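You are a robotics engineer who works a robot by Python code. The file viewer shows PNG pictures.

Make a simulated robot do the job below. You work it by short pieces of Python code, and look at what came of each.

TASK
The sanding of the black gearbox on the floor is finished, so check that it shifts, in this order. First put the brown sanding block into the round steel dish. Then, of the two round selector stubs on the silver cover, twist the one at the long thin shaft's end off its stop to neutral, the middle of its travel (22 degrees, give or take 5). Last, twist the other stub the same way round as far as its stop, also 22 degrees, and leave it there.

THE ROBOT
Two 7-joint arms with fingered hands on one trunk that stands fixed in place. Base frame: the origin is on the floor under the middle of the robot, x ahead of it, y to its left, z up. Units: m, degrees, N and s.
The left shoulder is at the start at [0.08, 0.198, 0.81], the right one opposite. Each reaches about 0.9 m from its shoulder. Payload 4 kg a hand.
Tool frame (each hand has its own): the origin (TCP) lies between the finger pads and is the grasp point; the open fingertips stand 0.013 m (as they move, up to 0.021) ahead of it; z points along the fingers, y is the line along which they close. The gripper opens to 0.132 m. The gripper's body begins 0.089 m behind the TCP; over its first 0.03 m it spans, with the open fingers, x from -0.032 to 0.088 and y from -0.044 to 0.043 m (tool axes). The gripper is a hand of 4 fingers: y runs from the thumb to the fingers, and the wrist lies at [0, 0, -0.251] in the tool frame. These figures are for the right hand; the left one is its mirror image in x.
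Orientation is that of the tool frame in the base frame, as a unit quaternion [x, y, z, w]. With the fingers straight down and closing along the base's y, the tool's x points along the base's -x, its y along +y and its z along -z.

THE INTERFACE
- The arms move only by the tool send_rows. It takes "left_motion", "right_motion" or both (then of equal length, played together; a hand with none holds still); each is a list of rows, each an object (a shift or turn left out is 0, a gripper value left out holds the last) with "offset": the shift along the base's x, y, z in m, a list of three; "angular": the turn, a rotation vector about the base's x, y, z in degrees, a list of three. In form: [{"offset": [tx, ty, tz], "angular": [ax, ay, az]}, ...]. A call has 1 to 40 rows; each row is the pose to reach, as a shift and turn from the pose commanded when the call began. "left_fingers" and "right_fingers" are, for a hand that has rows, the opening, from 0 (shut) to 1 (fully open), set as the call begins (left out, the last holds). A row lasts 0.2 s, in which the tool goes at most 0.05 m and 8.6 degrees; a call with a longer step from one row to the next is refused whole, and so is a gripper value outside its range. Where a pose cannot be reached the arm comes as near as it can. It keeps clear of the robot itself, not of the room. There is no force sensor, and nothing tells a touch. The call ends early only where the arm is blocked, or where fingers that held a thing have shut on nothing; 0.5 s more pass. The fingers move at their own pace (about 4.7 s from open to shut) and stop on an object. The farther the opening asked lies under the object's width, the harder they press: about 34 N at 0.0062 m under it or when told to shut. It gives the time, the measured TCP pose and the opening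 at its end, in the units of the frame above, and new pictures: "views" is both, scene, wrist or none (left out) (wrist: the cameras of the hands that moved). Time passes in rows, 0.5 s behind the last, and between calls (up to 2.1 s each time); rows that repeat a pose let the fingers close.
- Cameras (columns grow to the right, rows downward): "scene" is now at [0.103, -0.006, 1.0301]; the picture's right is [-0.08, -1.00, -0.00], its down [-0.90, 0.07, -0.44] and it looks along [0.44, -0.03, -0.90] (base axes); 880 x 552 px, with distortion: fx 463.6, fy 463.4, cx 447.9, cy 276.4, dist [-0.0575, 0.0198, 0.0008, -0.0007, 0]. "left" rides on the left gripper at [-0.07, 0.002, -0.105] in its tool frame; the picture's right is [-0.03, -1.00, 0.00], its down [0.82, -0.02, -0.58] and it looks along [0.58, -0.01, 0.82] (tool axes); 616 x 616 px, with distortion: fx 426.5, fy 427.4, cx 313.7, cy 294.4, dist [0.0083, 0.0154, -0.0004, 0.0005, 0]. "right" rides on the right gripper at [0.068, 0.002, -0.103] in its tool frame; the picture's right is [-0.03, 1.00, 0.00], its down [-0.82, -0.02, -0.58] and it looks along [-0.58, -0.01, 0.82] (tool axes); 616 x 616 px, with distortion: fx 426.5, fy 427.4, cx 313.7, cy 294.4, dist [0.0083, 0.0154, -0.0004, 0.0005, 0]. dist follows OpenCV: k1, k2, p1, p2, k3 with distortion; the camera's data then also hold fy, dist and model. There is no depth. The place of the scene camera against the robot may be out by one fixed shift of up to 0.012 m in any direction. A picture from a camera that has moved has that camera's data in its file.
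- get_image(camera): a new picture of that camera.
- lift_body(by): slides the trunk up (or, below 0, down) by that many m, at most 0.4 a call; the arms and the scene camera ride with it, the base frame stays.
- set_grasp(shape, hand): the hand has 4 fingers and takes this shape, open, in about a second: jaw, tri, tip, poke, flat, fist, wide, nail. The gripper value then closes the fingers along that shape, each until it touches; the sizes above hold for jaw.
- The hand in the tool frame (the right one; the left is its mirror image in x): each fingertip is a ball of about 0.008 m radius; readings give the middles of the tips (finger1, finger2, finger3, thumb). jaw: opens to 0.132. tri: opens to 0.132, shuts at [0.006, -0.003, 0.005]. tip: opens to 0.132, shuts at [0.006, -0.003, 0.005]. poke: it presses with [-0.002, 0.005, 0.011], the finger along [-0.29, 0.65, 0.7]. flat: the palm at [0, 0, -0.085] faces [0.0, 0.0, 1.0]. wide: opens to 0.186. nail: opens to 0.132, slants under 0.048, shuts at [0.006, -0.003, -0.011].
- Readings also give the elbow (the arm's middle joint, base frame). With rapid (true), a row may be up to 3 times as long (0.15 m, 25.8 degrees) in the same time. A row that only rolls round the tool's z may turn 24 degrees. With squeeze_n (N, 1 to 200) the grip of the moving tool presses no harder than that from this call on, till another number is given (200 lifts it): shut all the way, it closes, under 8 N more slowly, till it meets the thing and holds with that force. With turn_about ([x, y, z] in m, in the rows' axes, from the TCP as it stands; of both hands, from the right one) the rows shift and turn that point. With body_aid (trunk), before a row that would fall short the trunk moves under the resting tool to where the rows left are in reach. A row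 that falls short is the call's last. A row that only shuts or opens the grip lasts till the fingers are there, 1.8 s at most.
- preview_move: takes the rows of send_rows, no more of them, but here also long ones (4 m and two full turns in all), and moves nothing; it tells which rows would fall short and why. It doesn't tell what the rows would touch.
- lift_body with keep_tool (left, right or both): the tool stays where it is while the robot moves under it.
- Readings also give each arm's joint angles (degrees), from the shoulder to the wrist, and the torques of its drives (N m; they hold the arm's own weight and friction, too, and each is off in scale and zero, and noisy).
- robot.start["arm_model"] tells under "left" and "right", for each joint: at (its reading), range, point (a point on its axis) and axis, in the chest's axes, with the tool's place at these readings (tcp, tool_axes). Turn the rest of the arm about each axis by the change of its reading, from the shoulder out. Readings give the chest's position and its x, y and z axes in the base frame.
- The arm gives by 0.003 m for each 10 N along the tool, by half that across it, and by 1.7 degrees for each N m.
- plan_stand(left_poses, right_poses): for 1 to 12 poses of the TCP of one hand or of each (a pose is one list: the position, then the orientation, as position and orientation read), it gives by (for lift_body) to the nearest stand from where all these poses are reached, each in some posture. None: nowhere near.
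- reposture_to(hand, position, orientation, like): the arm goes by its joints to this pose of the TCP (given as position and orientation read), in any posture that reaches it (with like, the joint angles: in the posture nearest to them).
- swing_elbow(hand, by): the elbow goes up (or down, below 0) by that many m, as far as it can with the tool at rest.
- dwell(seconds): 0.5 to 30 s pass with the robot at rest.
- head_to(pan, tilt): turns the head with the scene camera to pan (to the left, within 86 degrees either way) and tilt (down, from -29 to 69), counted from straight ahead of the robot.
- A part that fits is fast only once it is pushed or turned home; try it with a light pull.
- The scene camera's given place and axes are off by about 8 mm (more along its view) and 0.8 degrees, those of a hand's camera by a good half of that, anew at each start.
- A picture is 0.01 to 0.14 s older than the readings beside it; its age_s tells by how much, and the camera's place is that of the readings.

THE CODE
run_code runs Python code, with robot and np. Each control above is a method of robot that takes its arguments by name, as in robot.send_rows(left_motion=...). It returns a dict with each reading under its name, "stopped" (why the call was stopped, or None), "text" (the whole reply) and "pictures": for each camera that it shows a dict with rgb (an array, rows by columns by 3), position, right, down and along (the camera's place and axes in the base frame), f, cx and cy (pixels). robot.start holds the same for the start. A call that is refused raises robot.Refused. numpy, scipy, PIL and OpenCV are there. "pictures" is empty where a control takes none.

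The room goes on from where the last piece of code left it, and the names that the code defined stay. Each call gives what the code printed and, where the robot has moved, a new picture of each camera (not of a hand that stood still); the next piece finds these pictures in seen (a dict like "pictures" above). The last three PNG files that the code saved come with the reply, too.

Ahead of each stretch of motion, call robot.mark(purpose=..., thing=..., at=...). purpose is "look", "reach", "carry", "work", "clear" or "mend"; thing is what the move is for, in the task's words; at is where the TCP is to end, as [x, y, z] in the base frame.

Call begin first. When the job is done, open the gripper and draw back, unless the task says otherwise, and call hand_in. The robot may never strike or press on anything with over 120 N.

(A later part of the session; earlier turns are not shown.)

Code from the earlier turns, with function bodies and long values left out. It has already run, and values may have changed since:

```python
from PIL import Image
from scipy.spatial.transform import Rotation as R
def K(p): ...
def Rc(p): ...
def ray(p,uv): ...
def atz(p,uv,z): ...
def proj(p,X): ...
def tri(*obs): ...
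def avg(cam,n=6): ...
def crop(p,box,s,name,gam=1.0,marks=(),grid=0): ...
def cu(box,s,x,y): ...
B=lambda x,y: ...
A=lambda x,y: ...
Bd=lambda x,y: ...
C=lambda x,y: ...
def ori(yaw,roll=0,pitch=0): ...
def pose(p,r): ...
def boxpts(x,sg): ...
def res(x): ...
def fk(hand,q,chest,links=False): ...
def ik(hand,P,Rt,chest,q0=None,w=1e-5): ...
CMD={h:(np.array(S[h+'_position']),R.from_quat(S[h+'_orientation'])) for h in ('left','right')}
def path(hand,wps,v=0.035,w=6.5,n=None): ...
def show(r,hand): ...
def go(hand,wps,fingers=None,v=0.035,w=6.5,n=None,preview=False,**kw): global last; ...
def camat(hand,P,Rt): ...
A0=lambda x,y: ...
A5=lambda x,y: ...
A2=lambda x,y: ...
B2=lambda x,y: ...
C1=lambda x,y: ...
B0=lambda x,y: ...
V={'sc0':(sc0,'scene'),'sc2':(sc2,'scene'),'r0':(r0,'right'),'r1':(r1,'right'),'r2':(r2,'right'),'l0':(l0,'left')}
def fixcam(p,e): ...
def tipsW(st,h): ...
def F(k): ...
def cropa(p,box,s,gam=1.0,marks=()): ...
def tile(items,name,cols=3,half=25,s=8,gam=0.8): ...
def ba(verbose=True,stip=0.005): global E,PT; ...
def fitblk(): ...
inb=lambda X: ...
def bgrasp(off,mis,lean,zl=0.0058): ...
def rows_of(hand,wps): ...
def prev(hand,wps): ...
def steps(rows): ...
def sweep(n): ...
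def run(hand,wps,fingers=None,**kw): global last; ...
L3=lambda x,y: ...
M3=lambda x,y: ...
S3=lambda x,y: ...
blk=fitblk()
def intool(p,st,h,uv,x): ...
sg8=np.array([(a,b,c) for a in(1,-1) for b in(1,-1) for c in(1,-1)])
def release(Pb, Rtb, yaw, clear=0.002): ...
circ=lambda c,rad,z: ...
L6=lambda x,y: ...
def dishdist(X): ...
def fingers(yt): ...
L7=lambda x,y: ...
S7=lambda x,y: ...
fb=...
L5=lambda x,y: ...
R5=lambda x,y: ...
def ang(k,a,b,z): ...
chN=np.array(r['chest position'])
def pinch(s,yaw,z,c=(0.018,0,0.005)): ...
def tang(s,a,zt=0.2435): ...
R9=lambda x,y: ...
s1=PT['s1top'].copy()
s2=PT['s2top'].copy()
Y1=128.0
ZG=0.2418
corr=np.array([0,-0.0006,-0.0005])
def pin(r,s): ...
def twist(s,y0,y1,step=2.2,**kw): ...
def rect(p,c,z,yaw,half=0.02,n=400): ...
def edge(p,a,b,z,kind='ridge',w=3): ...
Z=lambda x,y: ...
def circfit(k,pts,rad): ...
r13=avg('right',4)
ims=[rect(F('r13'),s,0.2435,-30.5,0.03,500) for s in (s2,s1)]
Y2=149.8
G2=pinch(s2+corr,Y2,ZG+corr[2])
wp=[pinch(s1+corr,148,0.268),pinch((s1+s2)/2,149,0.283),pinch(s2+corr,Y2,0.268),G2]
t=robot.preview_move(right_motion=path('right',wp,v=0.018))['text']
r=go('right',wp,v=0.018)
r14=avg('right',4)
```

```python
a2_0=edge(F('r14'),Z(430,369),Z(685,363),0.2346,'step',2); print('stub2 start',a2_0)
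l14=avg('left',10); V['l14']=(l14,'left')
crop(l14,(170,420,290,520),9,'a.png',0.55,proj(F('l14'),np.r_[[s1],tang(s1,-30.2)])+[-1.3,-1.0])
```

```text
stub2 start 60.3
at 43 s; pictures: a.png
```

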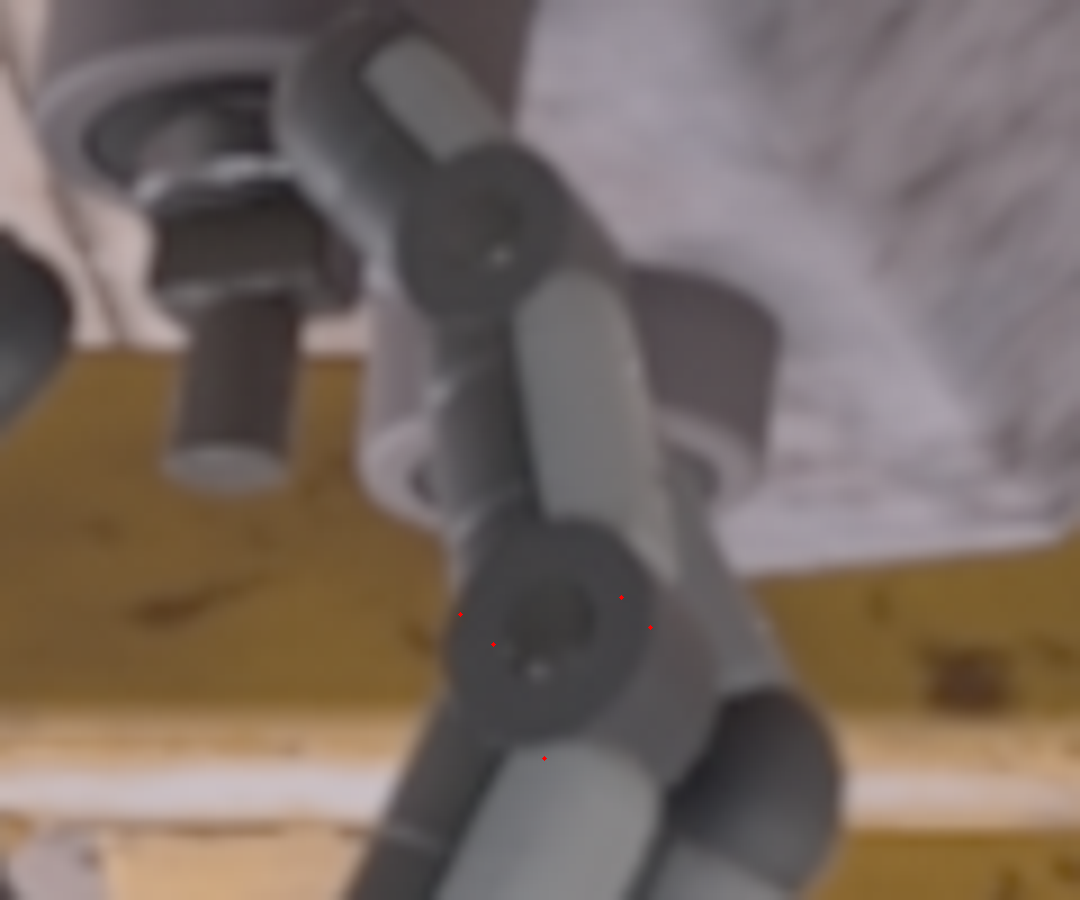

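```python
r=run('right',[G2]*2,fingers=0.0,squeeze_n=40); pin(r,s2)
T=np.array(r['right_fingertips']); assert 0.025<T[0,1]-T[3,1]<0.036
robot.mark(purpose='work',thing='the other selector stub',at=pinch(s2,Y2+23,ZG)[0].tolist())
r=twist(s2,Y2,Y2+23,step=2.0)
pin(r,s2); r15=avg('right',4); V['r15']=(r15,'right')
crop(r15,(200,110,420,330),5,'a.png',0.6)
```

```text
right t 45.5 stopped None pos [ 0.5912 -0.0456  0.247 ] ypr [149.98  -0.22   0.06] err [0.0006 0.0009 0.0007] [0.06 0.22 0.18] grip 0.0119
  q [-16.5, 20.3, 61.8, 24.5, 129.1, 135.9, -94.5] tau [1.13, 21.56, 9.89, 4.67, -0.05, 0.1, -0.05] chest [0.0022, 0.0003, 0.5908] tips [[0.018, 0.0133, 0.0038], [-0.0174, 0.0037, 0.0034], [-0.018, -0.004, 0.0027], [0.0199, -0.0139, 0.004]]
  pinch mid-stub [0.0016 0.0002 0.243 ] dir 56.0 gap 0.0113 z [0.2431 0.2429]
right t 49.1 stopped None pos [ 0.5894 -0.053   0.2465] ypr [173.    -0.34   0.02] err [0.0011 0.0003 0.0002] [0.02 0.34 0.2 ] grip 0.0118
  q [-15.9, 19.0, 66.1, 20.2, 130.5, 133.8, -116.6] tau [1.24, 23.9, 11.27, 5.85, 0.16, -0.01, -0.08] chest [0.0024, 0.0003, 0.5907] tips [[0.018, 0.0133, 0.0038], [-0.0174, 0.0037, 0.0034], [-0.018, -0.004, 0.0027], [0.0199, -0.0139, 0.004]]
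  pinch mid-stub [ 0.0021 -0.      0.2425] dir 79.0 gap 0.0113 z [0.2426 0.2424]
at 49 s; pictures: scene, right, a.png
```

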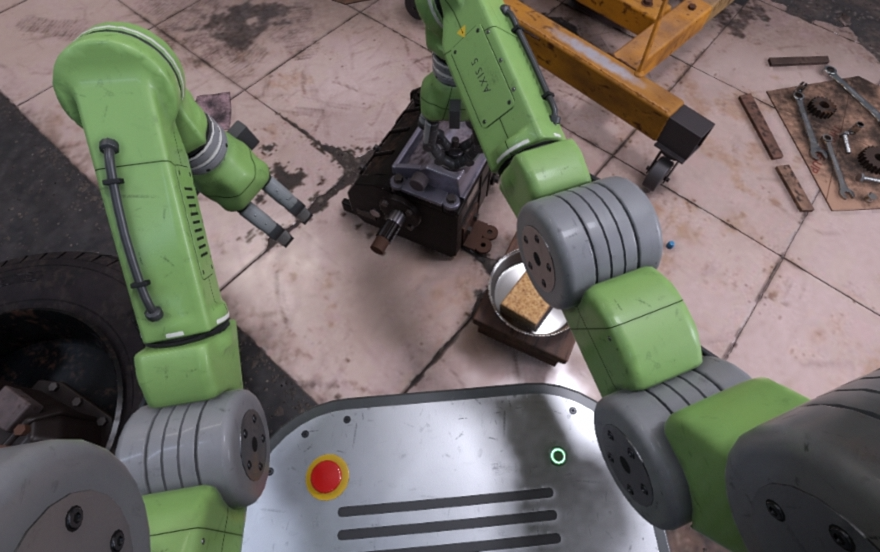

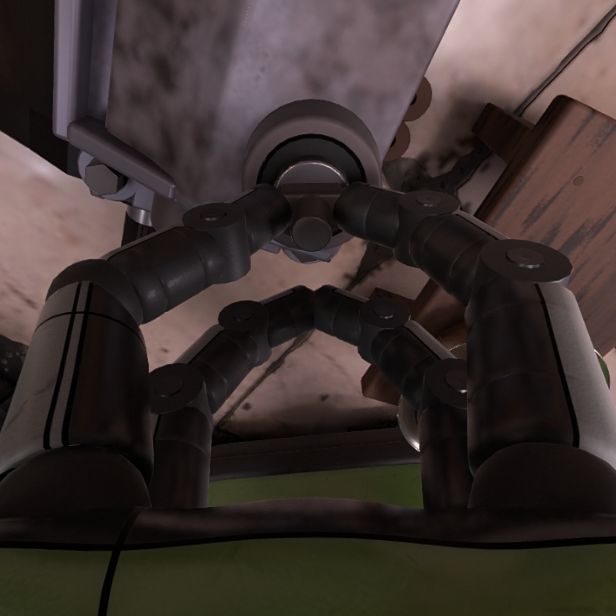

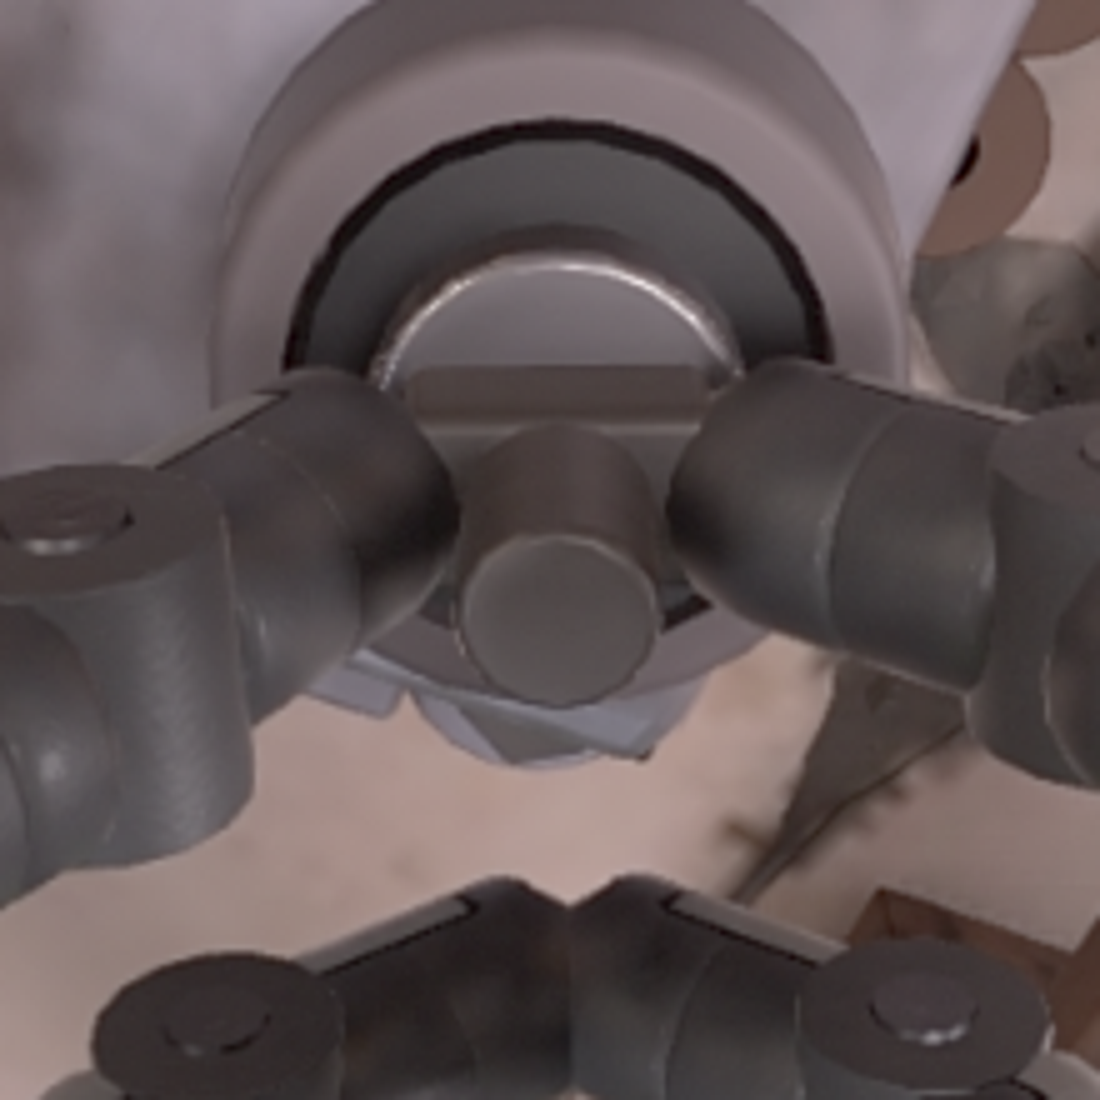

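```python
a2_1=edge(F('r15'),Z(430,367),Z(690,367),0.2346,'step',2); print('stub2',a2_0,'->',a2_1,a2_1-a2_0)
print('cover edge',edge(F('r15'),(455,8),(388,145),0.17,'step',4))
for Pe in ([0.63,-0.13,0.36],[0.66,-0.12,0.37],[0.675,-0.12,0.37]):
    Re=R.from_euler('y',-8,degrees=True)*CMD['right'][1]
    print(Pe,proj(camat('right',Pe,Re),[s1,s2]),ik('right',np.array(Pe),Re,chN,r['right_joint angles']))
```

```text
stub2 60.3 -> 81.7 21.400000000000006
cover edge 150.0
[0.63, -0.13, 0.36] [[246.2637  72.2801]
 [188.9248 258.0004]] (array([  -7.619 ,   24.656 ,   76.152 ,   15.153 ,  126.1353,  138.4071,
       -128.3822]), np.float64(8.47026982483058e-07))
[0.66, -0.12, 0.37] [[282.6416 137.0328]
 [224.1999 295.9294]] (array([  -8.2376,   36.0677,   64.8536,   13.6171,  127.9382,  135.7685,
       -125.8843]), np.float64(1.3988680179789397e-06))
[0.675, -0.12, 0.37] [[287.97   167.8802]
 [230.2058 317.6291]] (array([  -8.0195,   41.1512,   58.6417,   13.5367,  129.4884,  133.583 ,
       -124.5546]), np.float64(1.975802080775443e-06))
at 49 s; pictures: none, as the robot has not moved
```

```python
Pe=np.array([0.64,-0.085,0.38]); Re=R.from_euler('y',-8,degrees=True)*CMD['right'][1]
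print(proj(camat('right',Pe,Re),[s1,s2]))
robot.mark(purpose='clear',thing='the other selector stub',at=Pe.tolist())
r=run('right',[CMD['right']],fingers=0.036/0.132); pin(r,s2)
r16=avg('right',4); V['r16']=(r16,'right'); print('released',edge(F('r16'),Z(430,367),Z(690,367),0.2346,'step',3))
wp=[(CMD['right'][0]+[0,0,0.045],CMD['right'][1]),(Pe,Re)]
t=robot.preview_move(right_motion=path('right',wp,v=0.024))['text']; print(t)
assert t.startswith('every row') and r['right_grip_width']>0.03
r=go('right',wp,v=0.024,fingers=0.7)
r17=avg('right',8); V['r17']=(r17,'right'); sc17=avg('scene',6); V['sc17']=(sc17,'scene')
ims=[rect(F('r17'),s,0.2435,-30,0.03,500) for s in (s2,s1)]
Image.fromarray((255*(np.clip(np.hstack(ims),0,255)/255)**0.6).astype(np.uint8)).save('a.png')
```

```text
[[347.5626  79.7877]
 [277.5154 250.5912]]
right t 51.3 stopped None pos [ 0.5888 -0.0525  0.2469] ypr [173.12  -0.13  -0.22] err [0.0005 0.0008 0.0006] [0.24 0.1  0.32] grip 0.0362
  q [-15.9, 18.8, 66.2, 20.5, 130.7, 133.6, -116.5] tau [1.61, 20.27, 9.48, 4.35, 0.11, -0.04, -0.02] chest [0.0021, 0.0003, 0.5908] tips [[0.0187, 0.0264, 0.005], [-0.0175, 0.0266, 0.0055], [-0.0183, -0.0251, 0.0054], [0.0188, -0.0259, 0.0049]]
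  pinch mid-stub [0.0013 0.     0.2419] dir 83.0 gap 0.0363 z [0.2418 0.2421]
released 81.7
every row is in reach
right fingertips at the last pose, as now bent (base frame): [[0.655, -0.112, 0.378], [0.619, -0.107, 0.373], [0.626, -0.056, 0.374], [0.662, -0.061, 0.379]]
right t 53.5 stopped None pos [ 0.6402 -0.0831  0.382 ] ypr [172.93   7.75  -0.94] err [0.0002 0.0019 0.002 ] [-0.04  0.19  0.19] grip 0.0909
  q [-12.2, 34.1, 68.7, 15.0, 122.7, 142.1, -127.0] tau [1.02, 22.41, 9.08, 4.55, 0.06, -0.11, -0.01] chest [0.0009, 0.0006, 0.5887] tips [[0.0184, 0.0538, 0.0044], [-0.0177, 0.0535, 0.0048], [-0.0173, -0.0537, 0.0052], [0.0198, -0.054, 0.0049]]
at 53 s; pictures: scene, right, a.png
```

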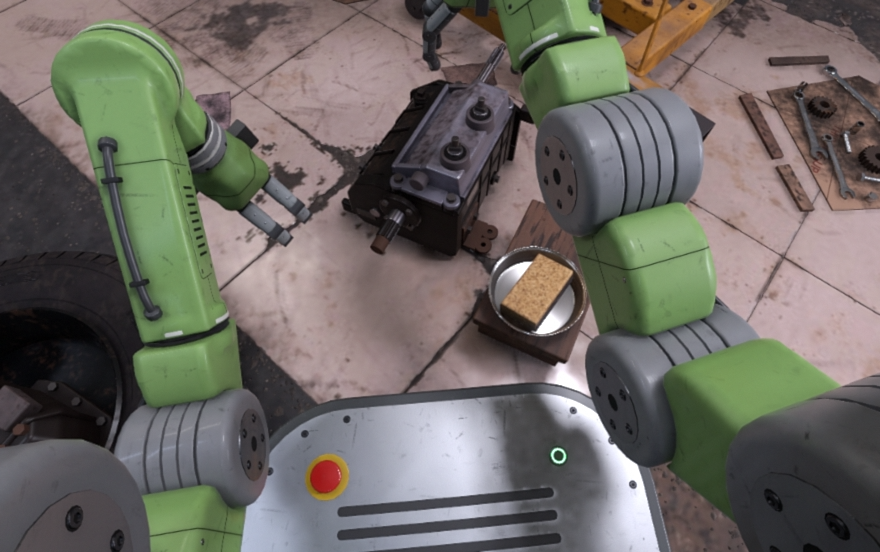

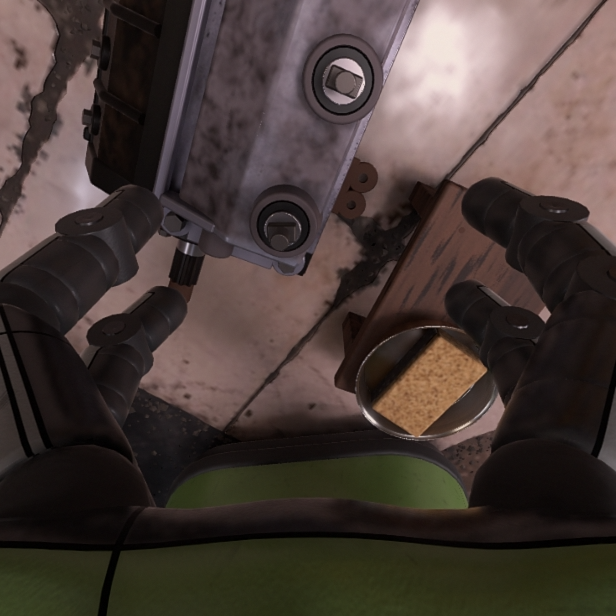

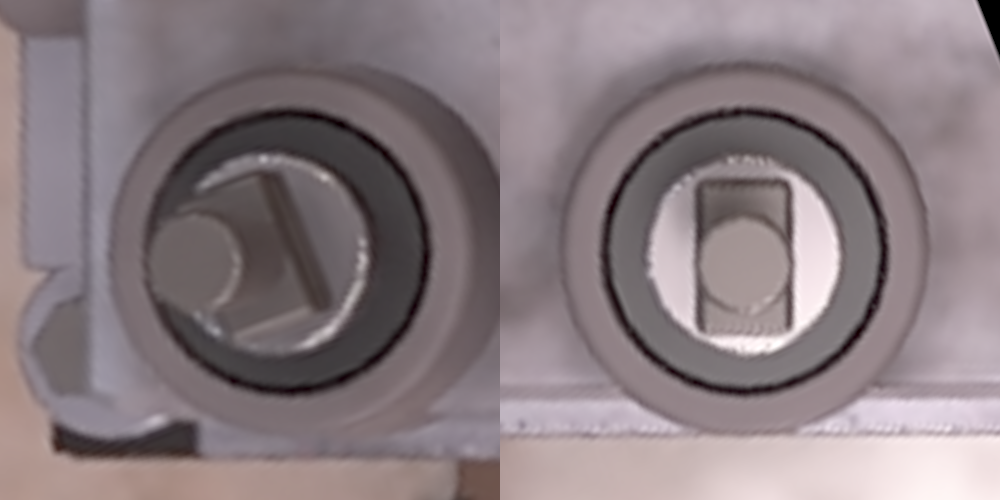

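```python
bp=[boxpts(np.r_[fb.x,blk[6:]],s) for s in sg8]
crop(r17,(340,310,515,450),6,'a.png',0.55,proj(F('r17'),bp))
crop(sc17,(380,75,600,350),4,'b.png',0.7,proj(F('sc17'),bp[::2]+[PT[k] for k in ('boltNR','boltNL','covNR','covFR','s1top','s2top')]))
```

```text
at 53 s; pictures: a.png, b.png
```

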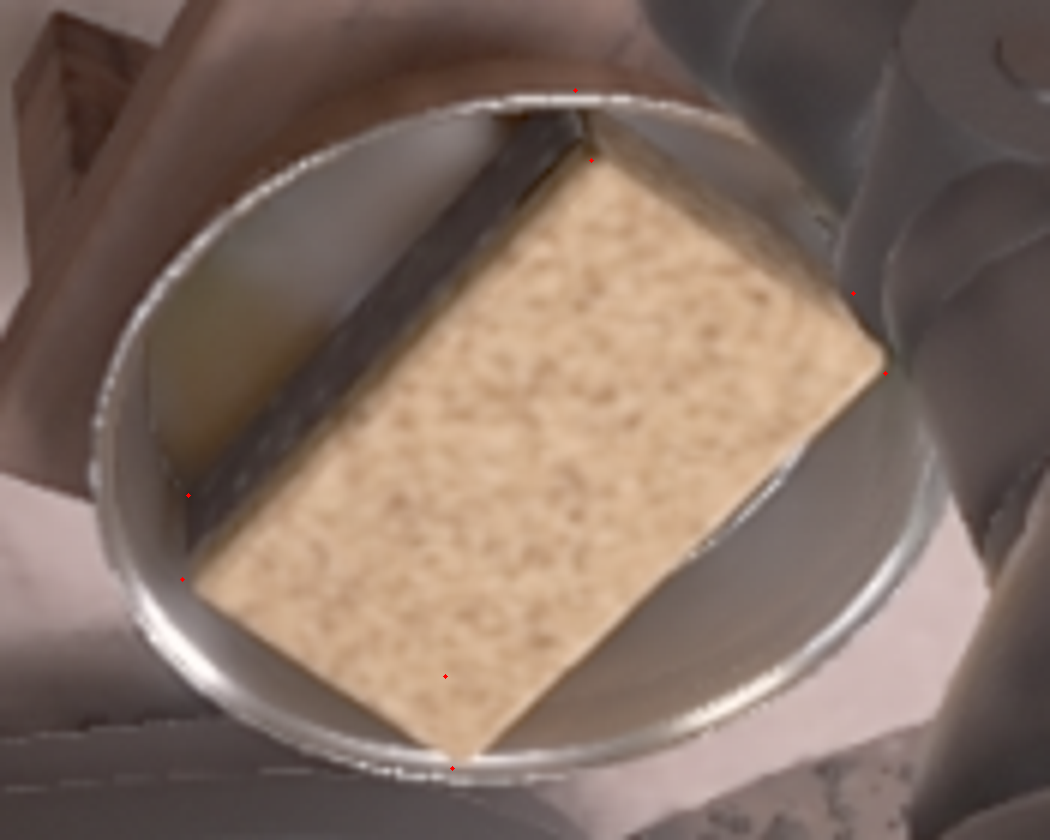

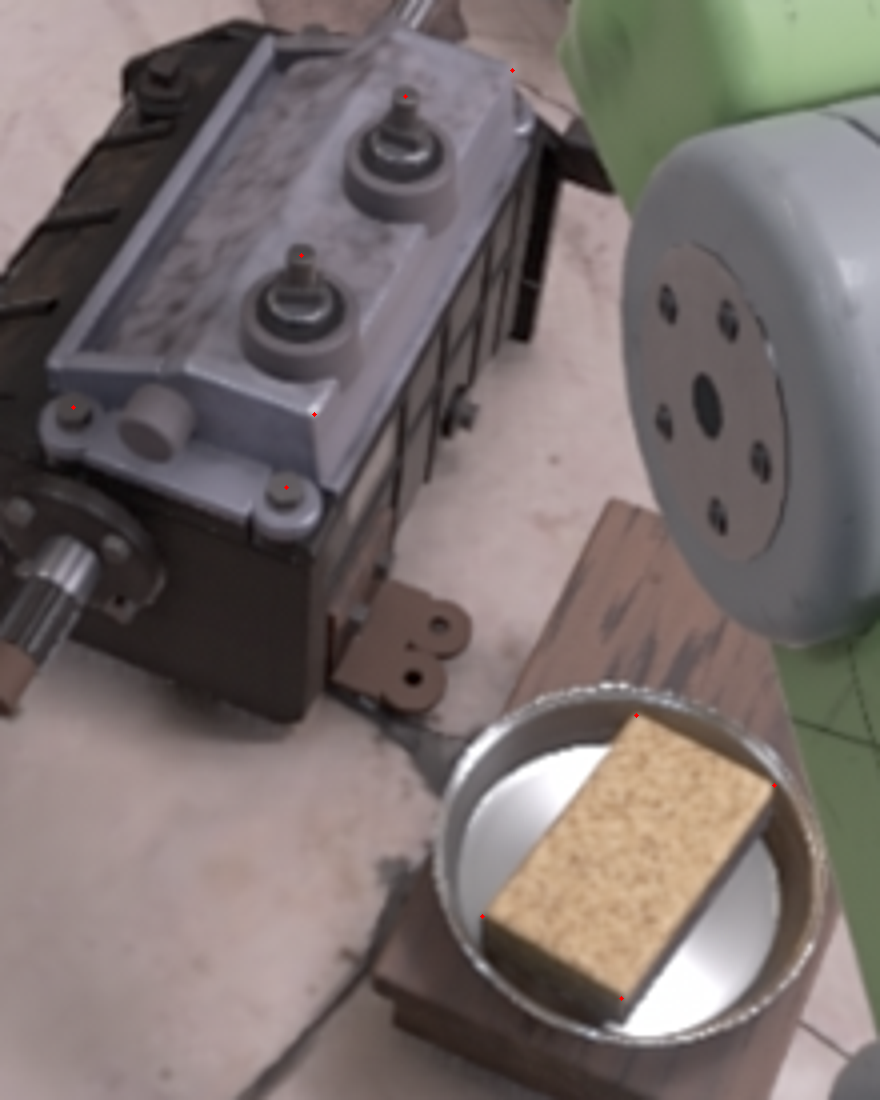

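Request:
hand_in()

```text
Handed in.
```

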